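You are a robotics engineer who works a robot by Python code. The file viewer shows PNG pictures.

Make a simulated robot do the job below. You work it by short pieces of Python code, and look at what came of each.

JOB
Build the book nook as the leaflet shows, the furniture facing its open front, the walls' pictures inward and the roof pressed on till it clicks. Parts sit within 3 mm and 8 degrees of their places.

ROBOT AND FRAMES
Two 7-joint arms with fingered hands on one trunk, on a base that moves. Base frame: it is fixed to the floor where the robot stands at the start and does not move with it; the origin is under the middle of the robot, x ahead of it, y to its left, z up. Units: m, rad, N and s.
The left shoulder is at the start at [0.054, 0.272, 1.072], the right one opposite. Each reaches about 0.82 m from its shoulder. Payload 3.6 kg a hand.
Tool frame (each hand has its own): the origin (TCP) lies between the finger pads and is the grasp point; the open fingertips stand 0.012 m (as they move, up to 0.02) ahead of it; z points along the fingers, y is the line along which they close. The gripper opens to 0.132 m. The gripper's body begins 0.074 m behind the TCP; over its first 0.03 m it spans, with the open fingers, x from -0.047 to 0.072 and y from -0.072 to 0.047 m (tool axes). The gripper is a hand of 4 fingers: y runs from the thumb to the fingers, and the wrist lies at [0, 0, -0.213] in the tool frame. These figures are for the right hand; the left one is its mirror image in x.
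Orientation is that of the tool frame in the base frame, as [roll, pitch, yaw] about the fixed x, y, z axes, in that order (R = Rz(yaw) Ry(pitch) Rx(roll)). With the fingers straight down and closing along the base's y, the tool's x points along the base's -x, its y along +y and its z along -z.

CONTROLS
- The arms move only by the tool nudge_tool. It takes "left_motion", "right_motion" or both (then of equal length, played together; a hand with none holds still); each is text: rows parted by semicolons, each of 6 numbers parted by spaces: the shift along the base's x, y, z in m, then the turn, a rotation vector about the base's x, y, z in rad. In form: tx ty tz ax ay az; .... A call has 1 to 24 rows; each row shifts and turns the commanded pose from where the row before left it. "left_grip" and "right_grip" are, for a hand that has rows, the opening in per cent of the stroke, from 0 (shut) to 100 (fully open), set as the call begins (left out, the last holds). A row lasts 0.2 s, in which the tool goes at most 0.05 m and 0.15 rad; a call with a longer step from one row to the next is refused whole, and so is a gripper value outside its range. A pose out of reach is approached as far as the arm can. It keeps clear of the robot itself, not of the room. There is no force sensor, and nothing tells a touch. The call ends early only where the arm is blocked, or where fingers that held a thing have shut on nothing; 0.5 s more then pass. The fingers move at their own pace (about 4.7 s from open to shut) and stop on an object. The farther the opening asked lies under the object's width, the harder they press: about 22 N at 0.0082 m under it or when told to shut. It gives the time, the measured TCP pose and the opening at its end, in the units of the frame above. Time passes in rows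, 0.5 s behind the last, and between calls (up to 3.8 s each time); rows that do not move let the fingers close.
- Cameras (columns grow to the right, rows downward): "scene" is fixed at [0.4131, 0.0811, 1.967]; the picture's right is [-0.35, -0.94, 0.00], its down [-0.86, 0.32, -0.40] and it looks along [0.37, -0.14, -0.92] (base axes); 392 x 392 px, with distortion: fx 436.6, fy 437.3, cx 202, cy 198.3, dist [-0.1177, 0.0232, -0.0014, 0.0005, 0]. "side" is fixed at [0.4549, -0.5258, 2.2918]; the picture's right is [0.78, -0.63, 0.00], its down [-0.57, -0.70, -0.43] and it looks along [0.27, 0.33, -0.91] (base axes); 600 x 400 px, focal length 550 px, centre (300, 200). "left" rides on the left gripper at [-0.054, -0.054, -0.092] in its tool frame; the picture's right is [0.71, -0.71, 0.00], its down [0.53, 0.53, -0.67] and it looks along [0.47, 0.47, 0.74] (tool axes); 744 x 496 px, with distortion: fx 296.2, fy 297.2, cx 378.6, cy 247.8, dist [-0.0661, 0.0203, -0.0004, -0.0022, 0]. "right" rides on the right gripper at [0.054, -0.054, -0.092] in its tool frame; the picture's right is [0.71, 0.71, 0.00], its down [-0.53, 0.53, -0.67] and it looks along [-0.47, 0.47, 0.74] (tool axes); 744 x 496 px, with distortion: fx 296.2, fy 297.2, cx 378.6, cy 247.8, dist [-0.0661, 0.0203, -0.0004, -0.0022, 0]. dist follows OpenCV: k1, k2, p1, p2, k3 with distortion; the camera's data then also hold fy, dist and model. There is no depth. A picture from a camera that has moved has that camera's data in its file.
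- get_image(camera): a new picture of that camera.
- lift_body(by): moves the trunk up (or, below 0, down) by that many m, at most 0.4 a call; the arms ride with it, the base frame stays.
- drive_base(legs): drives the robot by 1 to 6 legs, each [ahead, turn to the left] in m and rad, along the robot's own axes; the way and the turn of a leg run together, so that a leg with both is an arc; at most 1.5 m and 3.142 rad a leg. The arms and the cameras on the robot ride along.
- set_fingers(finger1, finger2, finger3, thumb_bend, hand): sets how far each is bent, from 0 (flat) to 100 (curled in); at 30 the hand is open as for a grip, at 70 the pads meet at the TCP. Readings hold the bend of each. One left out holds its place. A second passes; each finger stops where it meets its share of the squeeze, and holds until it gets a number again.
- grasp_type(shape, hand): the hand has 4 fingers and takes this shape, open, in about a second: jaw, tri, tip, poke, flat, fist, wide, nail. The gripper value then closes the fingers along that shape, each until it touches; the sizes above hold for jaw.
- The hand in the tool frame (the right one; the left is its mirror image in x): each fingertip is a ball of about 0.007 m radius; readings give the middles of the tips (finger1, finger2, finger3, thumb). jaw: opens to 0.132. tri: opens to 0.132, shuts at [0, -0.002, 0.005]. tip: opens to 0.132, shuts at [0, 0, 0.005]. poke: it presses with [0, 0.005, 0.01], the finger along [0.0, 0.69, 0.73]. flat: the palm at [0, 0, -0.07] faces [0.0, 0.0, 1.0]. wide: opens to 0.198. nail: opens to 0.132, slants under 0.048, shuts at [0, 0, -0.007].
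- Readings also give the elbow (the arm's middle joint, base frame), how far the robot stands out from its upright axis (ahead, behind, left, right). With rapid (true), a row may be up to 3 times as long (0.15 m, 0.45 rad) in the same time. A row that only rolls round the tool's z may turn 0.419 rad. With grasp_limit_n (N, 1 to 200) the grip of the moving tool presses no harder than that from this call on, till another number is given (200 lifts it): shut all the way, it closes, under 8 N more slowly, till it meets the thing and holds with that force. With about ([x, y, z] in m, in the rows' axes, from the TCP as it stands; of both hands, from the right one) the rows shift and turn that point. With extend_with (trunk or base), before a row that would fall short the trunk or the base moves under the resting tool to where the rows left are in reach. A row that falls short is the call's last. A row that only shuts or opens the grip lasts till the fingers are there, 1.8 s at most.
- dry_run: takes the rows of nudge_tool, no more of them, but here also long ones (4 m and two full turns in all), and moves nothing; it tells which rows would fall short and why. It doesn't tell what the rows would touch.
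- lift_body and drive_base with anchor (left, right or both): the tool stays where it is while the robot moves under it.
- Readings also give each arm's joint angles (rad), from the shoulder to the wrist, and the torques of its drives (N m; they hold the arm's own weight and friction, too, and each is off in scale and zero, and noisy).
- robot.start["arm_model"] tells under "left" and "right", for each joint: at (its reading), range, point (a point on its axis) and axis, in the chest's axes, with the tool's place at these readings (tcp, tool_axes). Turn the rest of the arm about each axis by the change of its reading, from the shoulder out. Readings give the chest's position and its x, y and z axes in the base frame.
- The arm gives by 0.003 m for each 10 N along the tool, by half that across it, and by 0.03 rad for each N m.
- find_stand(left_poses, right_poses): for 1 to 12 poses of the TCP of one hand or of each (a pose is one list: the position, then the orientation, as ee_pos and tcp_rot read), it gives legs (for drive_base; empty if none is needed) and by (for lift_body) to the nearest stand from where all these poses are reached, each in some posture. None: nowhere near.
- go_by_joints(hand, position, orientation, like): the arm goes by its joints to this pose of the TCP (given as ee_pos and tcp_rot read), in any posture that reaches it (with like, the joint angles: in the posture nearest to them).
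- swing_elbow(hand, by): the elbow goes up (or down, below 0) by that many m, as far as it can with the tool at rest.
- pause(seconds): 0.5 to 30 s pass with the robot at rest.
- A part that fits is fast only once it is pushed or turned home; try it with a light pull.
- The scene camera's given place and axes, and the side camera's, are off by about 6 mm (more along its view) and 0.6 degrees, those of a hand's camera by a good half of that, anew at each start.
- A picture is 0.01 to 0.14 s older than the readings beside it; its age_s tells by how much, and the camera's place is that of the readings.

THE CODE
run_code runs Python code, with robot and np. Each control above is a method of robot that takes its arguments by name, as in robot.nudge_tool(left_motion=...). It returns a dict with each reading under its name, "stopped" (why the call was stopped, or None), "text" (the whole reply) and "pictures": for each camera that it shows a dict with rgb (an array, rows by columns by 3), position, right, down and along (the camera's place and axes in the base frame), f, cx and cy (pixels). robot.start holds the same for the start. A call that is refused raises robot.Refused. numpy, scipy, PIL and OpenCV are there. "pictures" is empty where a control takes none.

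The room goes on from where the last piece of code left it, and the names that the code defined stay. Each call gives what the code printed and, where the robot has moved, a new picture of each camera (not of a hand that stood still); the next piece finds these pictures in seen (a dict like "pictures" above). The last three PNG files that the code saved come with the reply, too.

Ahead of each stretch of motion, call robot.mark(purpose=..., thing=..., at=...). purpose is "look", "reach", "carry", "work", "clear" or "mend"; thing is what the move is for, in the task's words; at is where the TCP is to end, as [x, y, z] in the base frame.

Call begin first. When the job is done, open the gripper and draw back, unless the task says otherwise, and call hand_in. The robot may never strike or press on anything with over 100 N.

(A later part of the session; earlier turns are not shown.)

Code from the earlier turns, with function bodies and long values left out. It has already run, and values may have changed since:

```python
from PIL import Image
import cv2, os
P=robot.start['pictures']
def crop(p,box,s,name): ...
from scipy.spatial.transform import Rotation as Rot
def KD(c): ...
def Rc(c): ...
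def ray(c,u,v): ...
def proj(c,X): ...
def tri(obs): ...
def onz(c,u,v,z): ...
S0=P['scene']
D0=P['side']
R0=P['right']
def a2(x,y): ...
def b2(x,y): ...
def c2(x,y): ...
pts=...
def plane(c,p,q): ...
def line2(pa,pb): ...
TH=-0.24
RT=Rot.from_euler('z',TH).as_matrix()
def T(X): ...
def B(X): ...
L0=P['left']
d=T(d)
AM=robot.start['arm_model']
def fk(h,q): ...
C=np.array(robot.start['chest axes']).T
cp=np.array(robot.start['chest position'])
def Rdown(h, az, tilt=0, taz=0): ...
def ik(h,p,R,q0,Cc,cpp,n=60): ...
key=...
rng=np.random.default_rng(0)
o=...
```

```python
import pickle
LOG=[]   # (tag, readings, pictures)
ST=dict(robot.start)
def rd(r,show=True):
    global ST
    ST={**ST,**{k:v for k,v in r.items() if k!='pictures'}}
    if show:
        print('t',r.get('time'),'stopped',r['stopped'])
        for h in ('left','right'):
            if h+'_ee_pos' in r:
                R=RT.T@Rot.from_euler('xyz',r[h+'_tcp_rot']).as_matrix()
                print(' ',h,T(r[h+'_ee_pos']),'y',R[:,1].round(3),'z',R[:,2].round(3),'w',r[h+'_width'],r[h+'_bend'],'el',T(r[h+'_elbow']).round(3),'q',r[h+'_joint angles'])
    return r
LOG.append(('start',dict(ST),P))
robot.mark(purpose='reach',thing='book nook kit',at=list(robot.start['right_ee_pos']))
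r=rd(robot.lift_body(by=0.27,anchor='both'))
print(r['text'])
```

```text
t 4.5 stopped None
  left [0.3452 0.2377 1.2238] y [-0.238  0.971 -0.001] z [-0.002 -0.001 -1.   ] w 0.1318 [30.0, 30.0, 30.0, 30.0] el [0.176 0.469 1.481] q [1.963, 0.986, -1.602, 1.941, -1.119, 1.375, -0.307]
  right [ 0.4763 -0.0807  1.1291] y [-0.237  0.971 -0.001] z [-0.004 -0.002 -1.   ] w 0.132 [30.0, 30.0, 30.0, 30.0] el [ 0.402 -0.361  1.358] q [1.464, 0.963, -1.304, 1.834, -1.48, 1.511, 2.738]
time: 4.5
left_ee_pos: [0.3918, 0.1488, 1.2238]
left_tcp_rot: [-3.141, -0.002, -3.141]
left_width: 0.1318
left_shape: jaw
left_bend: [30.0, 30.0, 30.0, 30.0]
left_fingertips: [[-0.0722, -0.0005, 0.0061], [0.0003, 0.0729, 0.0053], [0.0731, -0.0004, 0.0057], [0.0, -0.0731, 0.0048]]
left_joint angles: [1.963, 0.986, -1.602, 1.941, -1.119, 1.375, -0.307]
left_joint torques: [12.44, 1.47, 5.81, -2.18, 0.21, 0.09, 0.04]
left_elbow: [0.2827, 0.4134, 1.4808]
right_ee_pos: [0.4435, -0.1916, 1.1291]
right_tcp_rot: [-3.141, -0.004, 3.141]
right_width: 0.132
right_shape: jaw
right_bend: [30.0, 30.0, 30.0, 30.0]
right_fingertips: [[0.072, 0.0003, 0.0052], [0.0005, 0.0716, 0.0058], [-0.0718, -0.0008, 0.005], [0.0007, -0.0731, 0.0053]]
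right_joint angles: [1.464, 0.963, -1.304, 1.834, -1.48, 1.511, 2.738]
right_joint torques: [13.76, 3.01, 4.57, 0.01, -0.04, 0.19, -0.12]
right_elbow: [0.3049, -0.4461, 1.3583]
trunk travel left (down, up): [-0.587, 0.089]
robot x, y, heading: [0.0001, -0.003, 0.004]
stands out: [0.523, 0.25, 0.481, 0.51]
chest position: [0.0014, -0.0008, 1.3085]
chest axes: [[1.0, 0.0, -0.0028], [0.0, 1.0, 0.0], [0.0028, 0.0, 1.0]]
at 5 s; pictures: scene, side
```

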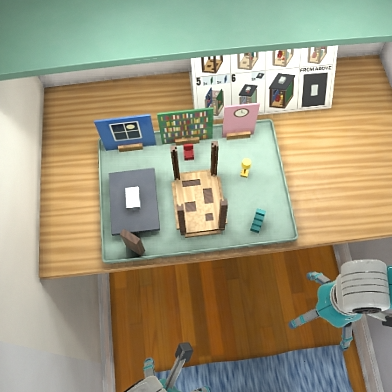

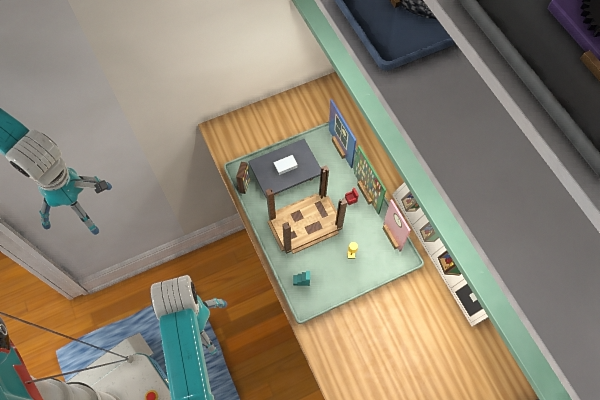

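```python
def chest():
    return RT.T@np.array(ST['chest axes']).T, T(ST['chest position'])
def pose(h,s=None):
    s=s or ST
    return T(s[h+'_ee_pos']),RT.T@Rot.from_euler('xyz',s[h+'_tcp_rot']).as_matrix()
def selfmotion(h,q,Cc,cpp,n=30,step=0.1,sgn=-1):
    q=np.array(q,float); p0,R0_,_,_=fk(h,q); out=[];prev=None
    for i in range(n):
        pp,RR,ps,ax=fk(h,q); J=np.vstack([np.cross(ax,pp-ps).T,ax.T]); nv=np.linalg.svd(J)[2][-1]
        if prev is None:
            if (fk(h,q+1e-3*nv)[2][3][2]-ps[3][2])*sgn<0: nv=-nv
        elif nv@prev<0: nv=-nv
        prev=nv
        q,e,E=ik(h,Cc@p0+cpp,Cc@R0_,q+step*nv,Cc,cpp); out.append((q.copy(),E))
    return out
Cc,cpp=chest()
for h in ('left','right'):
    for q,E in selfmotion(h,ST[h+'_joint angles'],Cc,cpp,26)[::2]: print(h,E.round(3),B(E).round(3),q.round(2))
```

```text
left [0.177 0.471 1.471] [0.284 0.415 1.471] [ 1.91  0.99 -1.54  1.94 -1.15  1.42 -0.29]
left [0.185 0.478 1.447] [0.293 0.42  1.447] [ 1.81  0.98 -1.4   1.94 -1.2   1.5  -0.25]
left [0.192 0.482 1.423] [0.301 0.423 1.423] [ 1.71  0.96 -1.27  1.94 -1.25  1.59 -0.22]
left [0.199 0.484 1.398] [0.309 0.423 1.398] [ 1.61  0.92 -1.14  1.94 -1.31  1.68 -0.19]
left [0.207 0.483 1.372] [0.316 0.42  1.372] [ 1.51  0.88 -1.01  1.93 -1.36  1.78 -0.17]
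left [0.214 0.478 1.345] [0.322 0.413 1.345] [ 1.43  0.82 -0.89  1.93 -1.42  1.89 -0.15]
left [0.222 0.469 1.318] [0.327 0.403 1.318] [ 1.35  0.75 -0.77  1.93 -1.47  1.99 -0.13]
left [0.222 0.468 1.314] [0.327 0.402 1.314] [ 1.34  0.74 -0.76  1.93 -1.48  2.01 -0.13]
left [0.222 0.468 1.314] [0.327 0.402 1.314] [ 1.34  0.74 -0.76  1.93 -1.48  2.01 -0.13]
left [0.222 0.468 1.314] [0.327 0.402 1.314] [ 1.34  0.74 -0.76  1.93 -1.48  2.01 -0.13]
left [0.222 0.468 1.314] [0.327 0.402 1.314] [ 1.34  0.74 -0.76  1.93 -1.48  2.01 -0.13]
left [0.222 0.468 1.314] [0.327 0.402 1.314] [ 1.34  0.74 -0.76  1.93 -1.48  2.01 -0.13]
left [0.222 0.468 1.314] [0.327 0.402 1.314] [ 1.34  0.74 -0.76  1.93 -1.48  2.01 -0.13]
right [ 0.401 -0.362  1.345] [ 0.304 -0.447  1.345] [ 1.42  0.95 -1.24  1.83 -1.51  1.56  2.74]
right [ 0.402 -0.361  1.319] [ 0.305 -0.447  1.319] [ 1.32  0.92 -1.11  1.83 -1.57  1.65  2.74]
right [ 0.402 -0.358  1.293] [ 0.305 -0.443  1.293] [ 1.23  0.87 -0.98  1.83 -1.63  1.75  2.74]
right [ 0.4   -0.351  1.267] [ 0.305 -0.436  1.267] [ 1.15  0.81 -0.86  1.82 -1.7   1.85  2.73]
right [ 0.397 -0.342  1.241] [ 0.304 -0.426  1.241] [ 1.08  0.74 -0.74  1.82 -1.78  1.95  2.71]
right [ 0.394 -0.335  1.228] [ 0.303 -0.42   1.228] [ 1.04  0.7  -0.68  1.82 -1.82  2.01  2.7 ]
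right [ 0.394 -0.335  1.228] [ 0.303 -0.42   1.228] [ 1.04  0.7  -0.68  1.82 -1.82  2.01  2.7 ]
right [ 0.394 -0.335  1.228] [ 0.303 -0.42   1.228] [ 1.04  0.7  -0.68  1.82 -1.82  2.01  2.7 ]
right [ 0.394 -0.335  1.228] [ 0.303 -0.42   1.228] [ 1.04  0.7  -0.68  1.82 -1.82  2.01  2.7 ]
right [ 0.394 -0.335  1.228] [ 0.303 -0.42   1.228] [ 1.04  0.7  -0.68  1.82 -1.82  2.01  2.7 ]
right [ 0.394 -0.335  1.228] [ 0.303 -0.42   1.228] [ 1.04  0.7  -0.68  1.82 -1.82  2.01  2.7 ]
right [ 0.394 -0.335  1.228] [ 0.303 -0.42   1.228] [ 1.04  0.7  -0.68  1.82 -1.82  2.01  2.7 ]
right [ 0.394 -0.335  1.228] [ 0.303 -0.42   1.228] [ 1.04  0.7  -0.68  1.82 -1.82  2.01  2.7 ]
at 5 s; pictures: none, as the robot has not moved
```

```python
from scipy.spatial.transform import Slerp
from scipy.interpolate import PchipInterpolator
def path(p0,R0_,wps,vs=0.035,ws=0.12,n=None,nmin=1):
    ps=[np.array(p0,float)];Rs=[R0_]
    for p,R in wps:
        ps.append(ps[-1] if p is None else np.array(p,float));Rs.append(Rs[-1] if R is None else R)
    def cost(i):
        rv=Rot.from_matrix(Rs[i+1]@Rs[i].T).as_rotvec()
        return max(np.linalg.norm(ps[i+1]-ps[i])/vs,np.linalg.norm(rv)/ws,1e-3)
    s=np.r_[0,np.cumsum([cost(i) for i in range(len(ps)-1)])]
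    if n is None: n=max(nmin,int(np.ceil(s[-1]+(0.9 if s[-1]>1.5 else 0))))
    w=np.ones(n)
    if n>=3: w[0]=0.6;w[-1]=0.5
    t=np.clip(np.r_[0,np.cumsum(w)]/w.sum()*s[-1],0,s[-1])
    return PchipInterpolator(s,np.array(ps))(t),Slerp(s,Rot.from_matrix(np.array(Rs)))(t).as_matrix()
def rows(PP,RR):
    return ['%.5f %.5f %.5f %.5f %.5f %.5f'%(*B(PP[i+1]-PP[i]),*B(Rot.from_matrix(RR[i+1]@RR[i].T).as_rotvec())) for i in range(len(PP)-1)]
def sim(h,PP,RR,q=None,every=3):
    Cc,cpp=chest(); q=np.array(ST[h+'_joint angles'] if q is None else q)
    for i,(p,R) in enumerate(zip(PP,RR)):
        q,e,E=ik(h,p,R,q,Cc,cpp)
        if i%every==0 or i==len(PP)-1 or e>2e-3: print('  ',i,p.round(3),'el',E.round(3),'wr',(p-0.213*R[:,2]).round(3),q.round(2),'ERR %.3f'%e if e>2e-3 else '')
    return q
p0,R0r=pose('right')
Rt=RT.T@Rdown('right',8,38,185)
PP,RR=path(p0,R0r,[(T([0.43,-0.13,1.13]),Rt)])
q=sim('right',PP,RR)
for q_,E in selfmotion('right',q,*chest(),24)[::3]: print(B(E).round(3),q_.round(2))
print(robot.dry_run(right_motion=';'.join(rows(PP,RR)))['text'])
```

```text
0 [ 0.476 -0.081  1.129] el [ 0.401 -0.359  1.357] wr [ 0.477 -0.08   1.342] [ 1.47  0.96 -1.31  1.83 -1.48  1.51  2.74] 
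   3 [ 0.467 -0.063  1.129] el [ 0.39  -0.352  1.229] wr [ 0.429 -0.086  1.338] [ 1.02  0.76 -0.73  2.01 -1.93  1.85  3.  ] 
   5 [ 0.461 -0.049  1.13 ] el [ 0.361 -0.32   1.15 ] wr [ 0.39  -0.084  1.327] [ 0.81  0.54 -0.51  2.12 -2.3   2.01  3.  ] ERR 0.012
   6 [ 0.457 -0.042  1.13 ] el [ 0.344 -0.31   1.124] wr [ 0.371 -0.081  1.32 ] [ 0.74  0.47 -0.48  2.17 -2.47  2.01  3.  ] ERR 0.019
   7 [ 0.454 -0.035  1.13 ] el [ 0.325 -0.295  1.099] wr [ 0.352 -0.076  1.312] [ 0.67  0.39 -0.47  2.23 -2.66  2.01  3.  ] ERR 0.023
   8 [ 0.45  -0.028  1.13 ] el [ 0.304 -0.277  1.077] wr [ 0.333 -0.07   1.303] [ 0.6   0.3  -0.49  2.27 -2.86  2.01  3.  ] ERR 0.022
   9 [ 0.449 -0.024  1.13 ] el [ 0.303 -0.276  1.076] wr [ 0.324 -0.066  1.298] [ 0.6   0.29 -0.47  2.28 -2.86  2.01  3.  ] ERR 0.025
[ 0.228 -0.34   1.076] [ 0.6   0.29 -0.47  2.28 -2.86  2.01  3.  ]
[ 0.228 -0.34   1.076] [ 0.6   0.29 -0.47  2.28 -2.86  2.01  3.  ]
[ 0.228 -0.34   1.076] [ 0.6   0.29 -0.47  2.28 -2.86  2.01  3.  ]
[ 0.228 -0.34   1.076] [ 0.6   0.29 -0.47  2.28 -2.86  2.01  3.  ]
[ 0.228 -0.34   1.076] [ 0.6   0.29 -0.47  2.28 -2.86  2.01  3.  ]
[ 0.228 -0.34   1.076] [ 0.6   0.29 -0.47  2.28 -2.86  2.01  3.  ]
[ 0.228 -0.34   1.076] [ 0.6   0.29 -0.47  2.28 -2.86  2.01  3.  ]
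[ 0.228 -0.34   1.076] [ 0.6   0.29 -0.47  2.28 -2.86  2.01  3.  ]
right hand would fall short: row 5, 6, 7, 8, 9 (row 5: joint 6, 7 at its end (1 is at the shoulder); short by 0.007 m and 0.087 rad; another posture of the arm reaches the last pose; with extend_with the robot looks for a place from which the rows are in reach)
right fingertips at the last pose, as now bent (base frame): [[0.386, -0.086, 1.095], [0.465, -0.074, 1.158], [0.478, -0.175, 1.161], [0.398, -0.188, 1.098]]
at 5 s; pictures: scene, side
```

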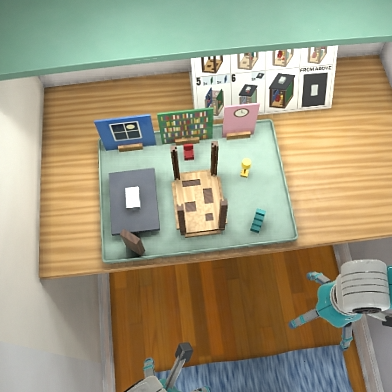

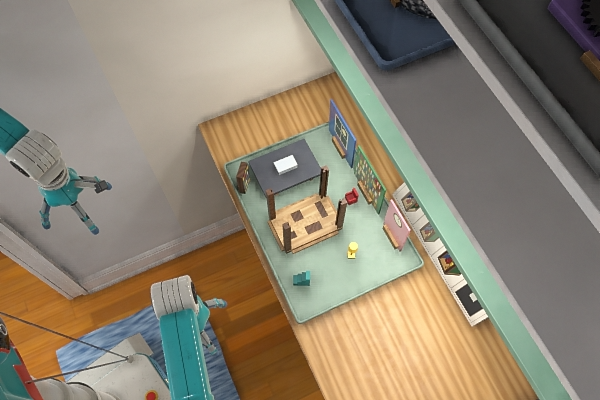

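```python
for az,ha in ((180,12),(135,5),(90,-8)):
    Rt=RT.T@Rdown('right',az+ha,80 if az>100 else 65,180+ha)
    PP,RR=path(p0,R0r,[(T([0.46,-0.17,1.10]),Rt)],ws=0.14)
    q=sim('right',PP,RR,every=5)
    for q_,E in selfmotion('right',q,*chest(),22)[::3]: print(B(E).round(3),q_.round(2))
```

```text
0 [ 0.476 -0.081  1.129] el [ 0.401 -0.359  1.357] wr [ 0.477 -0.08   1.342] [ 1.47  0.96 -1.31  1.83 -1.48  1.51  2.74] 
   5 [ 0.479 -0.075  1.122] el [ 0.411 -0.312  1.373] wr [ 0.41  -0.027  1.318] [ 1.58  0.82 -1.47  1.96 -1.79  1.64  2.56] 
   10 [ 0.482 -0.069  1.115] el [ 0.414 -0.271  1.382] wr [ 0.335 -0.02   1.261] [ 1.67  0.7  -1.71  2.14 -2.18  1.73  2.37] 
   15 [ 0.484 -0.063  1.108] el [ 0.412 -0.239  1.389] wr [ 0.289 -0.065  1.193] [ 1.74  0.6  -2.07  2.29 -2.67  1.77  2.18] 
   19 [ 0.486 -0.058  1.102] el [ 0.372 -0.124  1.426] wr [ 0.289 -0.123  1.149] [ 2.    0.23 -2.57  2.3  -2.86  1.73  2.37] ERR 0.014
   20 [ 0.487 -0.056  1.101] el [ 0.366 -0.111  1.423] wr [ 0.295 -0.139  1.141] [ 2.    0.19 -2.57  2.3  -2.86  1.76  2.29] ERR 0.034
   21 [ 0.487 -0.056  1.1  ] el [ 0.363 -0.105  1.422] wr [ 0.298 -0.147  1.137] [ 2.    0.17 -2.57  2.3  -2.86  1.77  2.25] ERR 0.044
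[ 0.328 -0.188  1.422] [ 2.    0.17 -2.57  2.3  -2.86  1.77  2.25]
[ 0.328 -0.188  1.422] [ 2.    0.17 -2.57  2.3  -2.86  1.77  2.25]
[ 0.328 -0.188  1.422] [ 2.    0.17 -2.57  2.3  -2.86  1.77  2.25]
[ 0.328 -0.188  1.422] [ 2.    0.17 -2.57  2.3  -2.86  1.77  2.25]
[ 0.328 -0.188  1.422] [ 2.    0.17 -2.57  2.3  -2.86  1.77  2.25]
[ 0.328 -0.188  1.422] [ 2.    0.17 -2.57  2.3  -2.86  1.77  2.25]
[ 0.328 -0.188  1.422] [ 2.    0.17 -2.57  2.3  -2.86  1.77  2.25]
[ 0.328 -0.188  1.422] [ 2.    0.17 -2.57  2.3  -2.86  1.77  2.25]
   0 [ 0.476 -0.081  1.129] el [ 0.401 -0.359  1.357] wr [ 0.477 -0.08   1.342] [ 1.47  0.96 -1.31  1.83 -1.48  1.51  2.74] 
   5 [ 0.48  -0.073  1.12 ] el [ 0.408 -0.328  1.371] wr [ 0.388 -0.045  1.311] [ 1.56  0.87 -1.48  2.08 -1.93  1.58  2.7 ] 
   10 [ 0.483 -0.065  1.111] el [ 0.414 -0.294  1.367] wr [ 0.311 -0.059  1.235] [ 1.61  0.76 -1.78  2.29 -2.53  1.7   2.63] 
   15 [ 0.487 -0.057  1.101] el [ 0.376 -0.131  1.423] wr [ 0.287 -0.116  1.145] [ 1.98  0.25 -2.57  2.28 -2.86  1.73  3.  ] ERR 0.017
   16 [ 0.487 -0.056  1.1  ] el [ 0.374 -0.121  1.415] wr [ 0.289 -0.123  1.137] [ 1.96  0.21 -2.57  2.27 -2.86  1.78  3.  ] ERR 0.018
[ 0.334 -0.206  1.415] [ 1.96  0.21 -2.57  2.27 -2.86  1.78  3.  ]
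[ 0.334 -0.206  1.415] [ 1.96  0.21 -2.57  2.27 -2.86  1.78  3.  ]
[ 0.334 -0.206  1.415] [ 1.96  0.21 -2.57  2.27 -2.86  1.78  3.  ]
[ 0.334 -0.206  1.415] [ 1.96  0.21 -2.57  2.27 -2.86  1.78  3.  ]
[ 0.334 -0.206  1.415] [ 1.96  0.21 -2.57  2.27 -2.86  1.78  3.  ]
[ 0.334 -0.206  1.415] [ 1.96  0.21 -2.57  2.27 -2.86  1.78  3.  ]
[ 0.334 -0.206  1.415] [ 1.96  0.21 -2.57  2.27 -2.86  1.78  3.  ]
[ 0.334 -0.206  1.415] [ 1.96  0.21 -2.57  2.27 -2.86  1.78  3.  ]
   0 [ 0.476 -0.081  1.129] el [ 0.401 -0.359  1.357] wr [ 0.477 -0.08   1.342] [ 1.47  0.96 -1.31  1.83 -1.48  1.51  2.74] 
   5 [ 0.481 -0.069  1.116] el [ 0.406 -0.341  1.363] wr [ 0.376 -0.06   1.301] [ 1.52  0.9  -1.47  2.15 -2.06  1.53  2.91] 
   10 [ 0.487 -0.057  1.101] el [ 0.416 -0.303  1.332] wr [ 0.299 -0.072  1.202] [ 1.49  0.76 -1.8   2.3  -2.81  1.75  3.  ] 
   11 [ 0.487 -0.056  1.1  ] el [ 0.417 -0.296  1.333] wr [ 0.295 -0.075  1.19 ] [ 1.51  0.73 -1.85  2.3  -2.86  1.77  3.  ] ERR 0.004
[ 0.334 -0.386  1.333] [ 1.51  0.73 -1.85  2.3  -2.86  1.77  3.  ]
[ 0.334 -0.386  1.333] [ 1.51  0.73 -1.85  2.3  -2.86  1.77  3.  ]
[ 0.334 -0.386  1.333] [ 1.51  0.73 -1.85  2.3  -2.86  1.77  3.  ]
[ 0.334 -0.386  1.333] [ 1.51  0.73 -1.85  2.3  -2.86  1.77  3.  ]
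[ 0.334 -0.386  1.333] [ 1.51  0.73 -1.85  2.3  -2.86  1.77  3.  ]
[ 0.334 -0.386  1.333] [ 1.51  0.73 -1.85  2.3  -2.86  1.77  3.  ]
[ 0.334 -0.386  1.333] [ 1.51  0.73 -1.85  2.3  -2.86  1.77  3.  ]
[ 0.334 -0.386  1.333] [ 1.51  0.73 -1.85  2.3  -2.86  1.77  3.  ]
at 5 s; pictures: none, as the robot has not moved
```

```python
Cc,cpp=chest()
Rt=RT.T@Rdown('right',180+14,72,180+14); pt=T([0.47,-0.17,1.09])
q,e,E=ik('right',pt,Rt,[0.3,0.3,-0.2,2.0,-1.6,0.8,0.8],Cc,cpp); print(q,e,B(E))
for sg in (-1,1):
    for q_,E in selfmotion('right',q,Cc,cpp,12,sgn=sg)[::2]: print(B(E).round(3),q_.round(2))
```

```text
[-0.1043 -0.4014  0.0228  2.2654 -2.8623  1.0116 -1.423 ] 0.020876533472988384 [ 0.0219 -0.1625  1.0208]
[ 0.022 -0.163  1.02 ] [-0.1  -0.4   0.02  2.27 -2.86  1.01 -1.42]
[ 0.022 -0.163  1.02 ] [-0.1  -0.4   0.02  2.27 -2.86  1.01 -1.42]
[ 0.022 -0.163  1.02 ] [-0.1  -0.4   0.02  2.27 -2.86  1.01 -1.42]
[ 0.022 -0.163  1.02 ] [-0.1  -0.4   0.02  2.27 -2.86  1.01 -1.42]
[ 0.022 -0.163  1.02 ] [-0.1  -0.4   0.02  2.27 -2.86  1.01 -1.42]
[ 0.022 -0.163  1.02 ] [-0.1  -0.4   0.02  2.27 -2.86  1.01 -1.42]
[ 0.022 -0.163  1.021] [-0.1  -0.4   0.02  2.27 -2.86  1.01 -1.42]
[ 0.022 -0.163  1.021] [-0.1  -0.4   0.02  2.27 -2.86  1.01 -1.42]
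[ 0.022 -0.163  1.021] [-0.1  -0.4   0.02  2.27 -2.86  1.01 -1.42]
[ 0.022 -0.163  1.021] [-0.1  -0.4   0.02  2.27 -2.86  1.01 -1.42]
[ 0.022 -0.163  1.021] [-0.1  -0.4   0.02  2.27 -2.86  1.01 -1.42]
[ 0.022 -0.163  1.021] [-0.1  -0.4   0.02  2.27 -2.86  1.01 -1.42]
at 5 s; pictures: none, as the robot has not moved
```

```python
def allik(h,p,R,Cc,cpp,n=60):
    rg=np.array(AM[h]['range']); out=[]
    for k in range(n):
        q0=rng.uniform(rg[:,0],rg[:,1]); q0[:4]=[rng.uniform(-0.2,1.8),rng.uniform(0,1),rng.uniform(-1.3,0.3),1.8]
        q,e,E=ik(h,p,R,q0,Cc,cpp,50)
        if e<1e-3: out.append((q,E))
    return sorted(out,key=lambda a:a[1][2])
for az,ha,tl in ((180,14,72),(135,5,60),(90,-8,60)):
    Rt=RT.T@Rdown('right',az+ha,tl,180+ha); print(az)
    for q,E in allik('right',pt,Rt,Cc,cpp,40):
        if E[2]<1.15 and B(E)[1]<-0.24: print(B(E).round(3),q.round(2))
```

```text
180
[ 0.039 -0.277  0.997] [-0.03  0.   -0.25  2.28 -0.   -1.    2.35]
[ 0.037 -0.272  0.997] [-0.03 -0.02 -0.25  2.28  0.   -1.    2.33]
[ 0.043 -0.295  0.998] [-0.01  0.06 -0.28  2.28 -0.02 -1.    2.43]
[ 0.044 -0.297  0.998] [-0.01  0.07 -0.29  2.28 -0.02 -1.    2.44]
[ 0.047 -0.305  0.998] [-0.    0.1  -0.3   2.28 -0.03 -1.    2.48]
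[ 0.064 -0.353  1.007] [ 0.05  0.26 -0.39  2.29 -0.08 -1.01  2.7 ]
[ 0.081 -0.387  1.02 ] [ 0.11  0.38 -0.47  2.29 -0.12 -1.02  2.87]
[ 0.088 -0.4    1.027] [ 0.13  0.43 -0.5   2.29 -0.14 -1.03  2.94]
[ 0.089 -0.401  1.027] [ 0.13  0.44 -0.51  2.29 -0.14 -1.03  2.94]
[ 0.143 -0.467  1.085] [ 0.33  0.72 -0.76  2.3  -0.21 -1.1  -2.92]
[ 0.154 -0.476  1.099] [ 0.38  0.77 -0.81  2.31 -0.22 -1.12 -2.84]
[ 0.17  -0.487  1.12 ] [ 0.46  0.83 -0.91  2.31 -0.24 -1.14 -2.73]
[ 0.174 -0.489  1.125] [ 0.48  0.85 -0.93  2.31 -0.24 -1.15 -2.71]
135
[ 0.106 -0.314  1.009] [ 0.19  0.15 -0.41  2.29 -0.19 -1.42 -2.75]
[ 0.138 -0.372  1.032] [ 0.29  0.36 -0.53  2.3  -0.14 -1.46 -2.5 ]
[ 0.19  -0.439  1.093] [ 0.49  0.64 -0.77  2.31 -0.04 -1.5  -2.12]
[ 0.207 -0.453  1.117] [ 0.57  0.71 -0.86  2.31 -0.01 -1.5  -2.01]
[ 0.222 -0.463  1.142] [ 0.66  0.78 -0.96  2.31  0.01 -1.5  -1.89]
90
[ 0.094 -0.246  1.007] [ 0.16 -0.07 -0.43  2.22 -0.54 -1.45 -1.94]
[ 0.1   -0.257  1.007] [ 0.18 -0.03 -0.45  2.22  2.62  1.48  1.24]
[ 0.1   -0.258  1.007] [ 0.18 -0.03 -0.45  2.22  2.62  1.48  1.24]
[ 0.119 -0.291  1.012] [ 0.24  0.08 -0.51  2.23 -0.47 -1.54 -1.78]
[ 0.15  -0.335  1.027] [ 0.33  0.24 -0.61  2.23 -0.39 -1.63 -1.59]
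[ 0.162 -0.35   1.036] [ 0.37  0.3  -0.65  2.23 -0.36 -1.66 -1.52]
[ 0.163 -0.352  1.037] [ 0.38  0.31 -0.66  2.24 -0.35 -1.66 -1.51]
[ 0.17  -0.359  1.042] [ 0.4   0.34 -0.68  2.24 -0.33 -1.67 -1.48]
[ 0.171 -0.361  1.044] [ 0.4   0.34 -0.69  2.24  2.81  1.68  1.67]
[ 0.208 -0.398  1.081] [ 0.55  0.5  -0.83  2.24 -0.21 -1.74 -1.24]
[ 0.256 -0.428  1.149] [ 0.79  0.68 -1.08  2.25 -0.03 -1.78 -0.92]
at 5 s; pictures: none, as the robot has not moved
```

```python
qa=np.array(ST['right_joint angles']);qb=np.array([0.0,0.1,-0.3,2.28,-0.03,-1.0,2.48])
for s in np.linspace(0,1,9):
    p,R,ps,ax=fk('right',qa+s*(qb-qa)); print((Cc@p+cpp).round(3),'el',(Cc@ps[3]+cpp).round(3),'wr',(Cc@ps[5]+cpp).round(3))
```

```text
[ 0.476 -0.083  1.129] el [ 0.4   -0.362  1.357] wr [ 0.476 -0.083  1.342]
[0.386 0.021 1.114] el [ 0.405 -0.348  1.299] wr [ 0.45  -0.063  1.299]
[0.316 0.097 1.157] el [ 0.397 -0.338  1.238] wr [ 0.422 -0.051  1.266]
[0.295 0.138 1.231] el [ 0.375 -0.33   1.178] wr [ 0.397 -0.048  1.241]
[0.33  0.141 1.296] el [ 0.341 -0.323  1.123] wr [ 0.376 -0.053  1.223]
[0.402 0.112 1.316] el [ 0.296 -0.316  1.076] wr [ 0.36  -0.066  1.208]
[0.474 0.06  1.278] el [ 0.242 -0.308  1.038] wr [ 0.347 -0.087  1.193]
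[0.512 0.001 1.193] el [ 0.182 -0.298  1.012] wr [ 0.335 -0.115  1.176]
[ 0.498 -0.054  1.089] el [ 0.119 -0.286  0.998] wr [ 0.319 -0.148  1.156]
at 5 s; pictures: none, as the robot has not moved
```

```python
lf={'BR':[a2(1005,311),b2(1047,943)],'c7':[a2(808,245),c2(60,270)],'p1':[a2(528,145),c2(270,590)],'n5':[a2(474,205),c2(393,550)]}
for k,o in lf.items(): X,e=tri(o);print(k,T(X),e)
def camat(h,p,R):   # predicted camera (table axes)
    c0=P[h]; p0,R0_=pose(h,robot.start)
    rel=R0_.T@(T(c0['position'])-p0); M=R0_.T@RT.T@Rc(c0).T
    c=dict(c0); c['position']=p+R@rel; W=R@M; c['right'],c['down'],c['along']=W.T; return c
mask=np.zeros((496,744),np.uint8)
for poly in ([(195,88),(240,95),(240,230),(290,410),(185,440),(150,220)],[(270,300),(298,300),(310,425),(275,420)],[(462,300),(490,300),(500,410),(455,410)],[(522,95),(565,88),(618,230),(580,450),(485,410),(525,230)],[(150,495),(190,440),(300,420),(420,403),(580,455),(610,495)]):
    cv2.fillPoly(mask,[np.array(poly)],1)
G=np.array([[1.16,v,z] for v in np.linspace(-0.33,-0.03,16) for z in np.linspace(1.0,1.13,6)])
def vis(c,G):
    uv=proj(c,G).round().astype(int); ok=(uv[:,0]>=0)&(uv[:,0]<744)&(uv[:,1]>=0)&(uv[:,1]<496)
    v=np.zeros(len(G),bool); v[ok]=mask[uv[ok,1],uv[ok,0]]==0; return v
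res=[]
for az in (45,60,75):
  for tl in (25,35,45):
    for taz in (180,200,220):
      for pr in ([0.44,-0.2,1.05],[0.44,-0.25,1.05],[0.46,-0.25,1.1]):
        Rr=Rdown('right',az,tl,taz)
        q,e,E=ik('right',T(pr),RT.T@Rr,[0.6,0.3,-0.4,2.1,-2.3,1.7,2.5],Cc,cpp)
        if e>1e-3: continue
        sm=selfmotion('right',q,Cc,cpp,8)[-1]
        v=vis(camat('right',np.array(pr)+[0.45,-0.06,0],Rr),G).mean()
        res.append((round(v,2),az,tl,taz,pr,B(E).round(3),q.round(2),B(sm[1]).round(3),sm[0].round(2)))
for a in sorted(res,key=lambda a:-a[0])[:16]: print(*a)
```

```text
BR [ 1.1029 -0.3073  0.8707] [[0.8, 1.2], [0.9, -1.4]]
c7 [ 1.1515 -0.1488  0.9123] [[-1.5, 0.8], [-4.7, -0.3]]
p1 [1.1896 0.0525 1.0104] [[0.5, -0.4], [1.2, -0.2]]
n5 [1.1698 0.0944 0.9741] [[-0.0, 0.0], [-0.1, 0.0]]
0.99 45 45 180 [0.46, -0.25, 1.1] [ 0.18  -0.466  1.107] [ 0.46  0.72 -0.45  2.34 -2.77  1.7   2.45] [ 0.169 -0.43   1.073] [ 0.39  0.56 -0.34  2.34 -2.86  1.76  2.27]
0.95 45 45 200 [0.46, -0.25, 1.1] [ 0.146 -0.466  1.086] [ 0.32  0.67 -0.21  2.3  -2.51  1.52  2.32] [ 0.142 -0.337  1.024] [ 0.29  0.19  0.06  2.3  -2.74  1.78  1.87]
0.93 45 35 180 [0.46, -0.25, 1.1] [ 0.206 -0.457  1.12 ] [ 0.55  0.7  -0.42  2.25 -2.58  1.83  2.44] [ 0.19  -0.372  1.058] [ 0.45  0.35 -0.18  2.25 -2.86  1.99  2.06]
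0.93 60 45 180 [0.46, -0.25, 1.1] [ 0.186 -0.479  1.124] [ 0.49  0.78 -0.51  2.34 -2.74  1.67  2.26] [ 0.169 -0.43   1.073] [ 0.39  0.56 -0.34  2.34 -2.86  1.76  2.01]
0.9 45 45 180 [0.44, -0.25, 1.05] [ 0.156 -0.492  1.116] [ 0.39  0.83 -0.63  2.35 -2.86  1.55  2.6 ] [ 0.155 -0.492  1.116] [ 0.39  0.83 -0.63  2.35 -2.86  1.55  2.6 ]
0.88 45 35 200 [0.46, -0.25, 1.1] [ 0.183 -0.459  1.103] [ 0.45  0.67 -0.24  2.23 -2.41  1.71  2.35] [ 0.179 -0.342  1.043] [ 0.41  0.22  0.04  2.22 -2.73  1.98  1.93]
0.85 60 45 200 [0.46, -0.25, 1.1] [ 0.148 -0.481  1.1  ] [ 0.34  0.74 -0.26  2.3  -2.49  1.48  2.12] [ 0.141 -0.357  1.029] [ 0.29  0.26  0.02  2.3  -2.7   1.75  1.67]
0.84 45 45 200 [0.44, -0.25, 1.05] [ 0.102 -0.468  1.069] [ 0.17  0.67 -0.27  2.31 -2.61  1.38  2.3 ] [ 0.086 -0.337  1.008] [ 0.11  0.18  0.01  2.31 -2.77  1.62  1.82]
0.83 75 45 200 [0.46, -0.25, 1.1] [ 0.151 -0.495  1.116] [ 0.36  0.81 -0.3   2.3  -2.47  1.43  1.92] [ 0.141 -0.377  1.035] [ 0.28  0.33 -0.01  2.3  -2.67  1.72  1.48]
0.81 45 25 180 [0.46, -0.25, 1.1] [ 0.229 -0.445  1.132] [ 0.64  0.67 -0.39  2.14 -2.42  1.95  2.42] [ 0.226 -0.428  1.115] [ 0.61  0.59 -0.33  2.14 -2.49  2.01  2.35]
0.81 45 45 220 [0.46, -0.25, 1.1] [ 0.141 -0.459  1.078] [ 0.3   0.63 -0.05  2.18 -2.19  1.49  2.2 ] [ 0.158 -0.332  1.03 ] [ 0.34  0.16  0.24  2.18 -2.46  1.86  1.85]
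0.79 45 25 200 [0.46, -0.25, 1.1] [ 0.215 -0.449  1.121] [ 0.57  0.66 -0.27  2.12 -2.31  1.88  2.37] [ 0.213 -0.407  1.09 ] [ 0.54  0.49 -0.15  2.12 -2.46  2.01  2.22]
0.78 45 45 180 [0.44, -0.2, 1.05] [ 0.218 -0.477  1.153] [ 0.66  0.83 -0.95  2.33 -2.86  1.61  2.87] [ 0.218 -0.476  1.153] [ 0.66  0.83 -0.95  2.33 -2.86  1.61  2.87]
0.78 75 45 220 [0.46, -0.25, 1.1] [ 0.14  -0.487  1.102] [ 0.31  0.75 -0.13  2.18 -2.14  1.38  1.75] [ 0.152 -0.365  1.036] [ 0.32  0.28  0.17  2.18 -2.38  1.78  1.42]
0.77 45 35 220 [0.46, -0.25, 1.1] [ 0.177 -0.456  1.096] [ 0.43  0.64 -0.11  2.13 -2.19  1.68  2.27] [ 0.187 -0.345  1.048] [ 0.44  0.22  0.16  2.13 -2.5   2.01  1.94]
0.77 60 35 180 [0.46, -0.25, 1.1] [ 0.209 -0.468  1.134] [ 0.58  0.75 -0.46  2.26 -2.54  1.8   2.23] [ 0.19  -0.372  1.058] [ 0.45  0.35 -0.18  2.25 -2.86  1.99  1.8 ]
at 5 s; pictures: none, as the robot has not moved
```

```python
CMD={h:pose(h) for h in ('left','right')}
def move(h,wps,grip=None,vs=0.035,ws=0.12,n=None,show=True,pad=0,**kw):
    p0,R0_=CMD[h]
    PP,RR=path(p0,R0_,wps,vs,ws,n); rw=rows(PP,RR)+['0 0 0 0 0 0']*pad
    k=int(np.ceil(len(rw)/24)); m=int(np.ceil(len(rw)/k))
    for i in range(0,len(rw),m):
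        a={h+'_motion':';'.join(rw[i:i+m])}; a.update(kw)
        if grip is not None and i==0: a[h+'_grip']=grip
        r=robot.nudge_tool(**a)
        if r['stopped']: break
    rd(r,show)
    if r['stopped']: CMD[h]=pose(h); print(r['text'][:600])
    else: CMD[h]=(PP[-1],RR[-1])
    p,R=pose(h); print('  err mm',((p-PP[-1])*1e3).round(1),'deg',np.degrees(Rot.from_matrix(R@RR[-1].T).as_rotvec()).round(2))
    return r
def mark(purpose,thing,p): robot.mark(purpose=purpose,thing=thing,at=[float(x) for x in B(p)])
Rt=RT.T@Rdown('right',45,45,200); pt=T([0.46,-0.24,1.10])
PP,RR=path(*CMD['right'],[(pt,Rt)]); sim('right',PP,RR)
d=robot.dry_run(right_motion=';'.join(rows(PP,RR)))['text'];print(d)
if 'would fall short' not in d:
    mark('look','leaflet',pt)
    r=move('right',[(pt,Rt)])
    for q_,E in selfmotion('right',ST['right_joint angles'],*chest(),26)[::2]: print(E.round(3),B(E).round(3),q_.round(2))
```

```text
0 [ 0.476 -0.081  1.129] el [ 0.401 -0.359  1.357] wr [ 0.477 -0.08   1.342] [ 1.47  0.96 -1.31  1.83 -1.48  1.51  2.74] 
   3 [ 0.486 -0.096  1.118] el [ 0.379 -0.412  1.351] wr [ 0.437 -0.13   1.323] [ 1.37  1.12 -1.29  2.07 -1.75  1.29  2.84] 
   6 [ 0.498 -0.115  1.106] el [ 0.344 -0.464  1.325] wr [ 0.395 -0.183  1.28 ] [ 1.16  1.28 -1.24  2.28 -2.21  1.07  3.  ] 
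   8 [ 0.504 -0.124  1.1  ] el [ 0.317 -0.489  1.279] wr [ 0.379 -0.207  1.251] [ 0.86  1.28 -1.01  2.33 -2.46  1.03  3.  ] 
every row is in reach
right fingertips at the last pose, as now bent (base frame): [[0.409, -0.233, 1.05], [0.455, -0.17, 1.116], [0.515, -0.246, 1.146], [0.469, -0.31, 1.08]]
t 7.1 stopped None
  left [0.3454 0.2368 1.226 ] y [-0.238  0.971 -0.001] z [-0.002 -0.001 -1.   ] w 0.1318 [30.0, 30.0, 30.0, 30.0] el [0.174 0.467 1.485] q [1.967, 0.984, -1.604, 1.941, -1.117, 1.375, -0.307]
  right [ 0.5026 -0.1258  1.1013] y [-0.328  0.913  0.244] z [ 0.587  0.399 -0.705] w 0.1321 [30.0, 30.0, 30.0, 30.0] el [ 0.315 -0.491  1.281] q [0.848, 1.297, -1.009, 2.342, -2.464, 1.026, 3.0]
  err mm [-1.2 -2.1  1.3] deg [ 0.14 -0.11  0.39]
[ 0.311 -0.492  1.27 ] [ 0.185 -0.552  1.27 ] [ 0.79  1.27 -0.94  2.34 -2.46  1.05  2.96]
[ 0.305 -0.491  1.246] [ 0.179 -0.55   1.246] [ 0.69  1.22 -0.81  2.34 -2.44  1.11  2.88]
[ 0.298 -0.488  1.219] [ 0.173 -0.545  1.219] [ 0.6   1.15 -0.69  2.33 -2.44  1.17  2.8 ]
[ 0.29 -0.48  1.19] [ 0.168 -0.536  1.19 ] [ 0.52  1.07 -0.57  2.33 -2.44  1.24  2.71]
[ 0.281 -0.469  1.161] [ 0.162 -0.522  1.161] [ 0.45  0.97 -0.47  2.32 -2.45  1.32  2.61]
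[ 0.272 -0.452  1.132] [ 0.156 -0.504  1.132] [ 0.4   0.86 -0.37  2.32 -2.47  1.4   2.51]
[ 0.261 -0.432  1.104] [ 0.151 -0.482  1.104] [ 0.35  0.75 -0.29  2.32 -2.5   1.48  2.41]
[ 0.251 -0.407  1.08 ] [ 0.147 -0.455  1.08 ] [ 0.32  0.63 -0.21  2.31 -2.54  1.55  2.3 ]
[ 0.241 -0.379  1.059] [ 0.144 -0.425  1.059] [ 0.3   0.51 -0.14  2.31 -2.59  1.62  2.19]
[ 0.231 -0.348  1.042] [ 0.142 -0.393  1.042] [ 0.29  0.39 -0.07  2.31 -2.65  1.69  2.08]
[ 0.222 -0.315  1.031] [ 0.141 -0.359  1.031] [ 0.29  0.27 -0.01  2.31 -2.71  1.75  1.96]
[ 0.214 -0.282  1.023] [ 0.141 -0.324  1.023] [ 0.29  0.15  0.06  2.31 -2.78  1.8   1.84]
[ 0.206 -0.248  1.021] [ 0.142 -0.29   1.021] [ 0.3   0.03  0.12  2.31 -2.85  1.84  1.72]
at 7 s; pictures: scene, right, side
```

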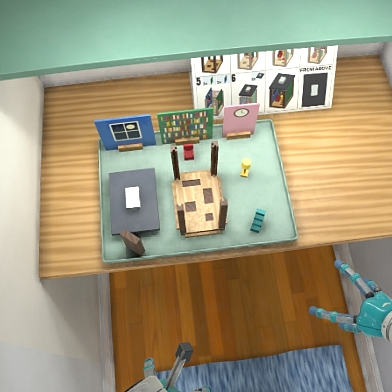

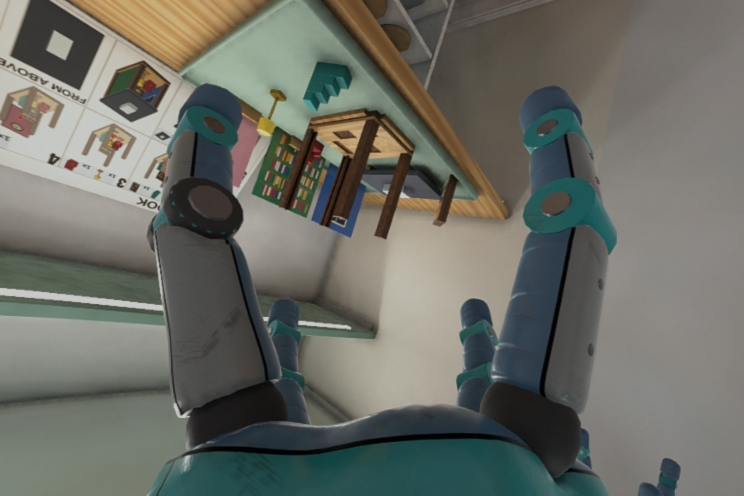

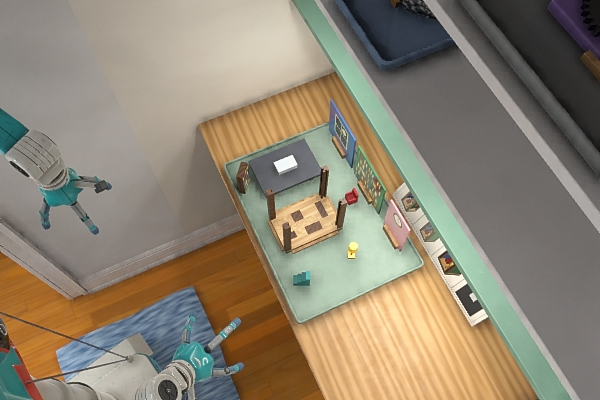

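```python
LOG.append(('tilt',dict(ST),dict(seen)))
print(ST['right_joint torques'],ST['stands out'],ST['chest position'],ST['chest axes'],ST['robot x, y, heading'])
r=rd(robot.swing_elbow(hand='right',by=-0.255))
print(ST['right_joint torques'],ST['stands out'],ST['chest position'],ST['chest axes'],ST['robot x, y, heading'])
R1=LOG[-1][2]['right']
Image.fromarray(R1['rgb'][0:260,0:520][::-1,::-1]).resize((1560,780),Image.BICUBIC).save('a.png')
for pr in (((0,302),(163,312)),((0,316),(163,325))):
    for pl in (plane(S0,a2(0,162)[1:],a2(1080,57)[1:]),plane(S0,a2(0,136)[1:],a2(1080,30)[1:])):
        print(T(line2(plane(R1,*pr),pl)[0]))
```

```text
[9.75, 5.92, 4.36, 1.94, -0.33, -0.03, -0.1] [0.526, 0.25, 0.481, 0.612] [0.0007, -0.0007, 1.3097] [[1.0, 0.0, -0.0028], [0.0, 1.0, 0.0], [0.0028, 0.0, 1.0]] [0.0001, -0.003, 0.004]
t 9.4 stopped None
  left [0.3453 0.2364 1.2261] y [-0.238  0.971 -0.001] z [-0.002 -0.001 -1.   ] w 0.1318 [30.0, 30.0, 30.0, 30.0] el [0.174 0.467 1.485] q [1.965, 0.984, -1.604, 1.941, -1.117, 1.374, -0.307]
  right [ 0.5036 -0.1266  1.1016] y [-0.319  0.916  0.242] z [ 0.59   0.392 -0.706] w 0.1321 [30.0, 30.0, 30.0, 30.0] el [ 0.226 -0.323  1.033] q [0.288, 0.293, -0.023, 2.314, -2.698, 1.738, 1.995]
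[7.51, 2.47, 0.65, 4.63, -0.2, -0.25, -0.07] [0.526, 0.25, 0.48, 0.426] [0.0005, -0.0011, 1.3099] [[1.0, 0.0001, -0.0026], [-0.0001, 1.0, 0.0003], [0.0026, -0.0003, 1.0]] [0.0001, -0.003, 0.004]
[0.9916 0.1706 1.2742]
[1.0054 0.174  1.2783]
[0.9727 0.166  1.2957]
[0.9858 0.1692 1.3   ]
at 9 s; pictures: scene, side, a.png
```

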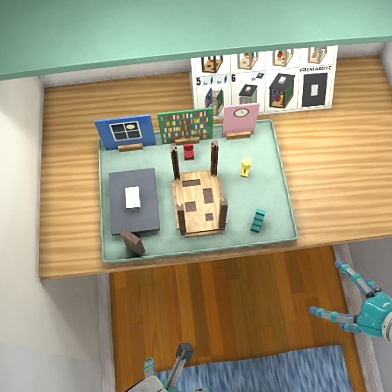

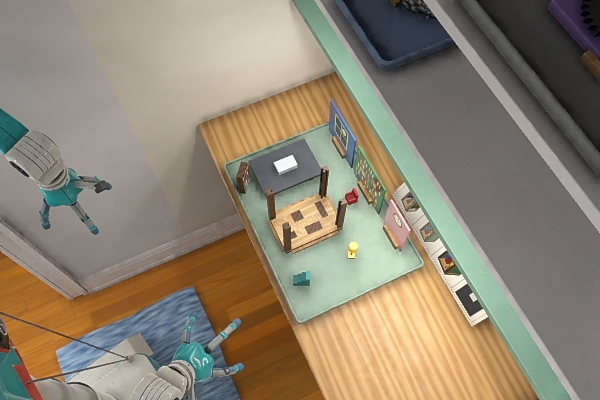

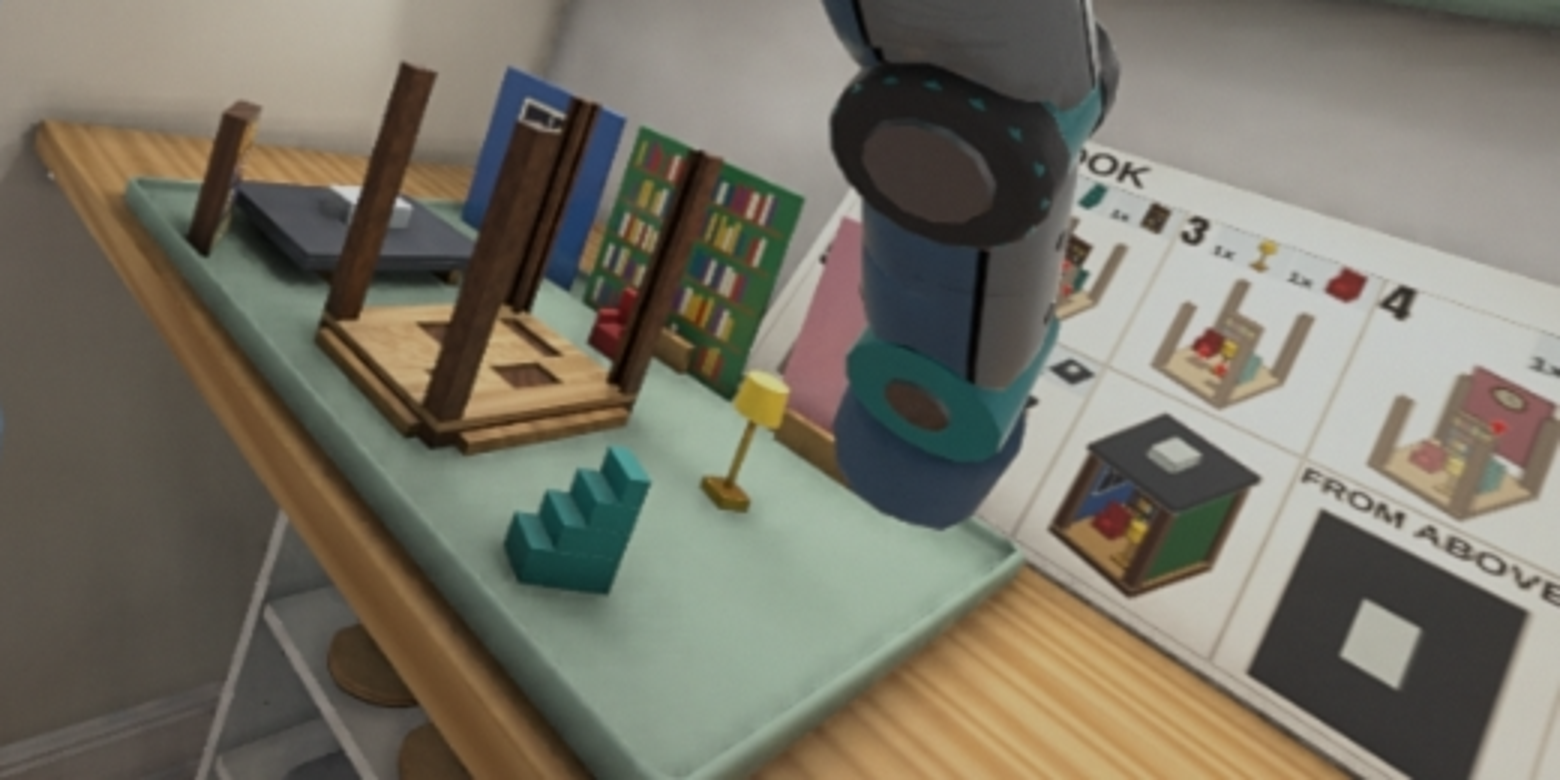

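```python
mark('reach','book nook kit',[0.84,0.10,1.226])
r=rd(robot.drive_base(legs=[[0.05,-0.495],[0.39,0.251]]))
print(T([*ST['robot x, y, heading'][:2],0]),ST['robot x, y, heading'],ST['stands out'],chest())
print(r['text'][:300])
```

```text
t 13.7 stopped None
  left [0.8261 0.0944 1.2262] y [0.001 1.    0.   ] z [-0.001  0.    -1.   ] w 0.1318 [30.0, 30.0, 30.0, 30.0] el [0.715 0.358 1.484] q [1.965, 0.986, -1.604, 1.941, -1.117, 1.375, -0.309]
  right [ 0.8931 -0.2965  1.1007] y [-0.092  0.966  0.243] z [ 0.667  0.241 -0.705] w 0.1321 [30.0, 30.0, 30.0, 30.0] el [ 0.576 -0.422  1.034] q [0.286, 0.295, -0.024, 2.314, -2.698, 1.737, 1.997]
[ 0.4328 -0.0583  0.    ] [0.4065, -0.1595, -0.244] [0.526, 0.261, 0.481, 0.427] (array([[ 1.    ,  0.0003,  0.0034],
       [-0.0003,  1.    , -0.0001],
       [-0.0034,  0.0001,  1.    ]]), array([ 0.4356, -0.0544,  1.3093]))
time: 13.7
left_ee_pos: [0.8249, -0.1047, 1.2262]
left_tcp_rot: [-3.142, -0.001, 2.901]
left_width: 0.1318
left_shape: jaw
left_bend: [30.0, 30.0, 30.0, 30.0]
left_fingertips: [[-0.0722, -0.0005, 0.0061], [0.0003, 0.0729, 0.0053], [0.0731, -0.0004, 0.0057], [0.0, -0.0731, 0.0048]]
left_joint angles:
at 14 s; pictures: scene, right, left, side
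```

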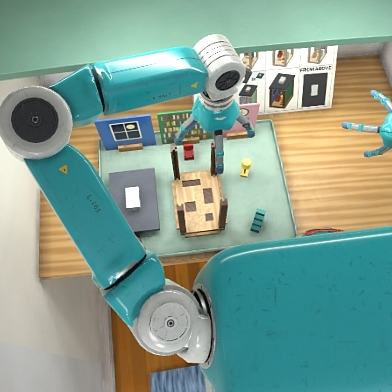

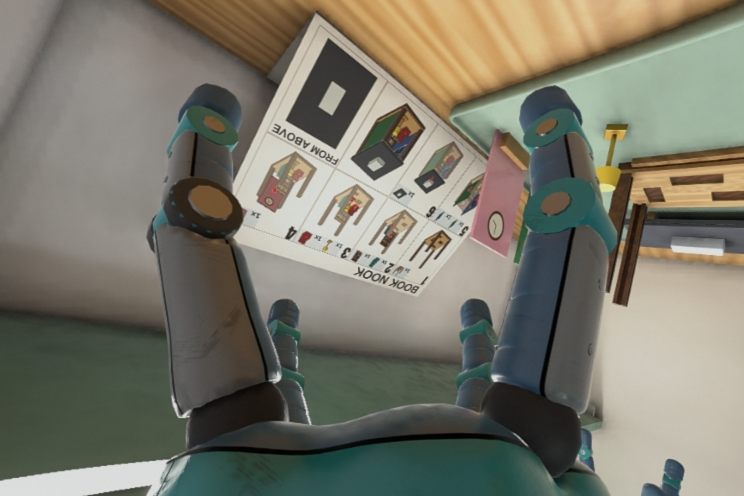

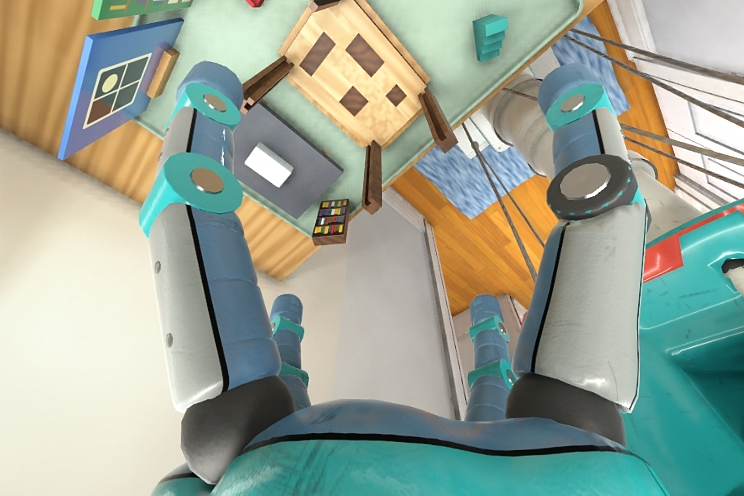

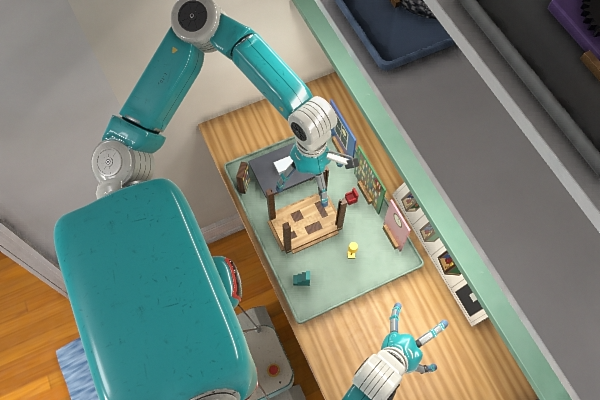

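```python
CMD={h:pose(h) for h in ('left','right')}
def toT(c):
    c=dict(c)
    for k in ('position','right','down','along'): c[k]=T(c[k])
    return c
def snap(cam,n=4):
    ims=[]
    for i in range(n):
        r=robot.get_image(camera=cam); c=r['pictures'][cam]; ims.append(c['rgb'].astype(float))
    c=toT(c); c['rgb']=np.mean(ims,0).round().astype(np.uint8); c['cam']=cam
    if cam in ('left','right'):
        s=r if cam+'_ee_pos' in r else ST
        c['pose']=pose(cam,s); c['cmd']=CMD[cam]; c['st']={k:v for k,v in s.items() if k!='pictures'}
    return c
V={}
for tag,s,pp in LOG:
    for cam,c in pp.items():
        if tag=='tilt' and cam!='right': continue
        c=toT(c);c['cam']=cam
        if cam in('left','right'): c['pose']=pose(cam,s)
        V[cam[0:2]+'_'+tag]=c
r=robot.get_image(camera='right');print(r.keys(),r['text'][:200])
V['ri_1']=snap('right');V['le_1']=snap('left');V['sc_1']=snap('scene');V['si_1']=snap('side')
def rect(c,o,ex,ey,w,h,res):
    xs=np.arange(0,w,res);ys=np.arange(0,h,res); X,Y=np.meshgrid(xs,ys)
    Pn=np.array(o)+X[...,None]*np.array(ex)+Y[...,None]*np.array(ey)
    uv=proj(c,Pn.reshape(-1,3)).reshape(*X.shape,2).astype(np.float32)
    return cv2.remap(c['rgb'],uv[...,0],uv[...,1],cv2.INTER_CUBIC)
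up=np.array([0.087,0,0.14]);up/=np.linalg.norm(up)
Image.fromarray(rect(V['ri_1'],np.array([1.103,0.14,0.875])+0.29*up,[0,-1,0],-up,0.47,0.30,0.0003)).save('a.png')
crop(V['le_1'],(230,0,530,260),4,'b.png')
print(V.keys())
```

```text
dict_keys(['stopped', 'text', 'taken', 'pictures']) taken
dict_keys(['sc_start', 'ri_start', 'le_start', 'si_start', 'ri_tilt', 'ri_1', 'le_1', 'sc_1', 'si_1'])
at 14 s; pictures: a.png, b.png
```

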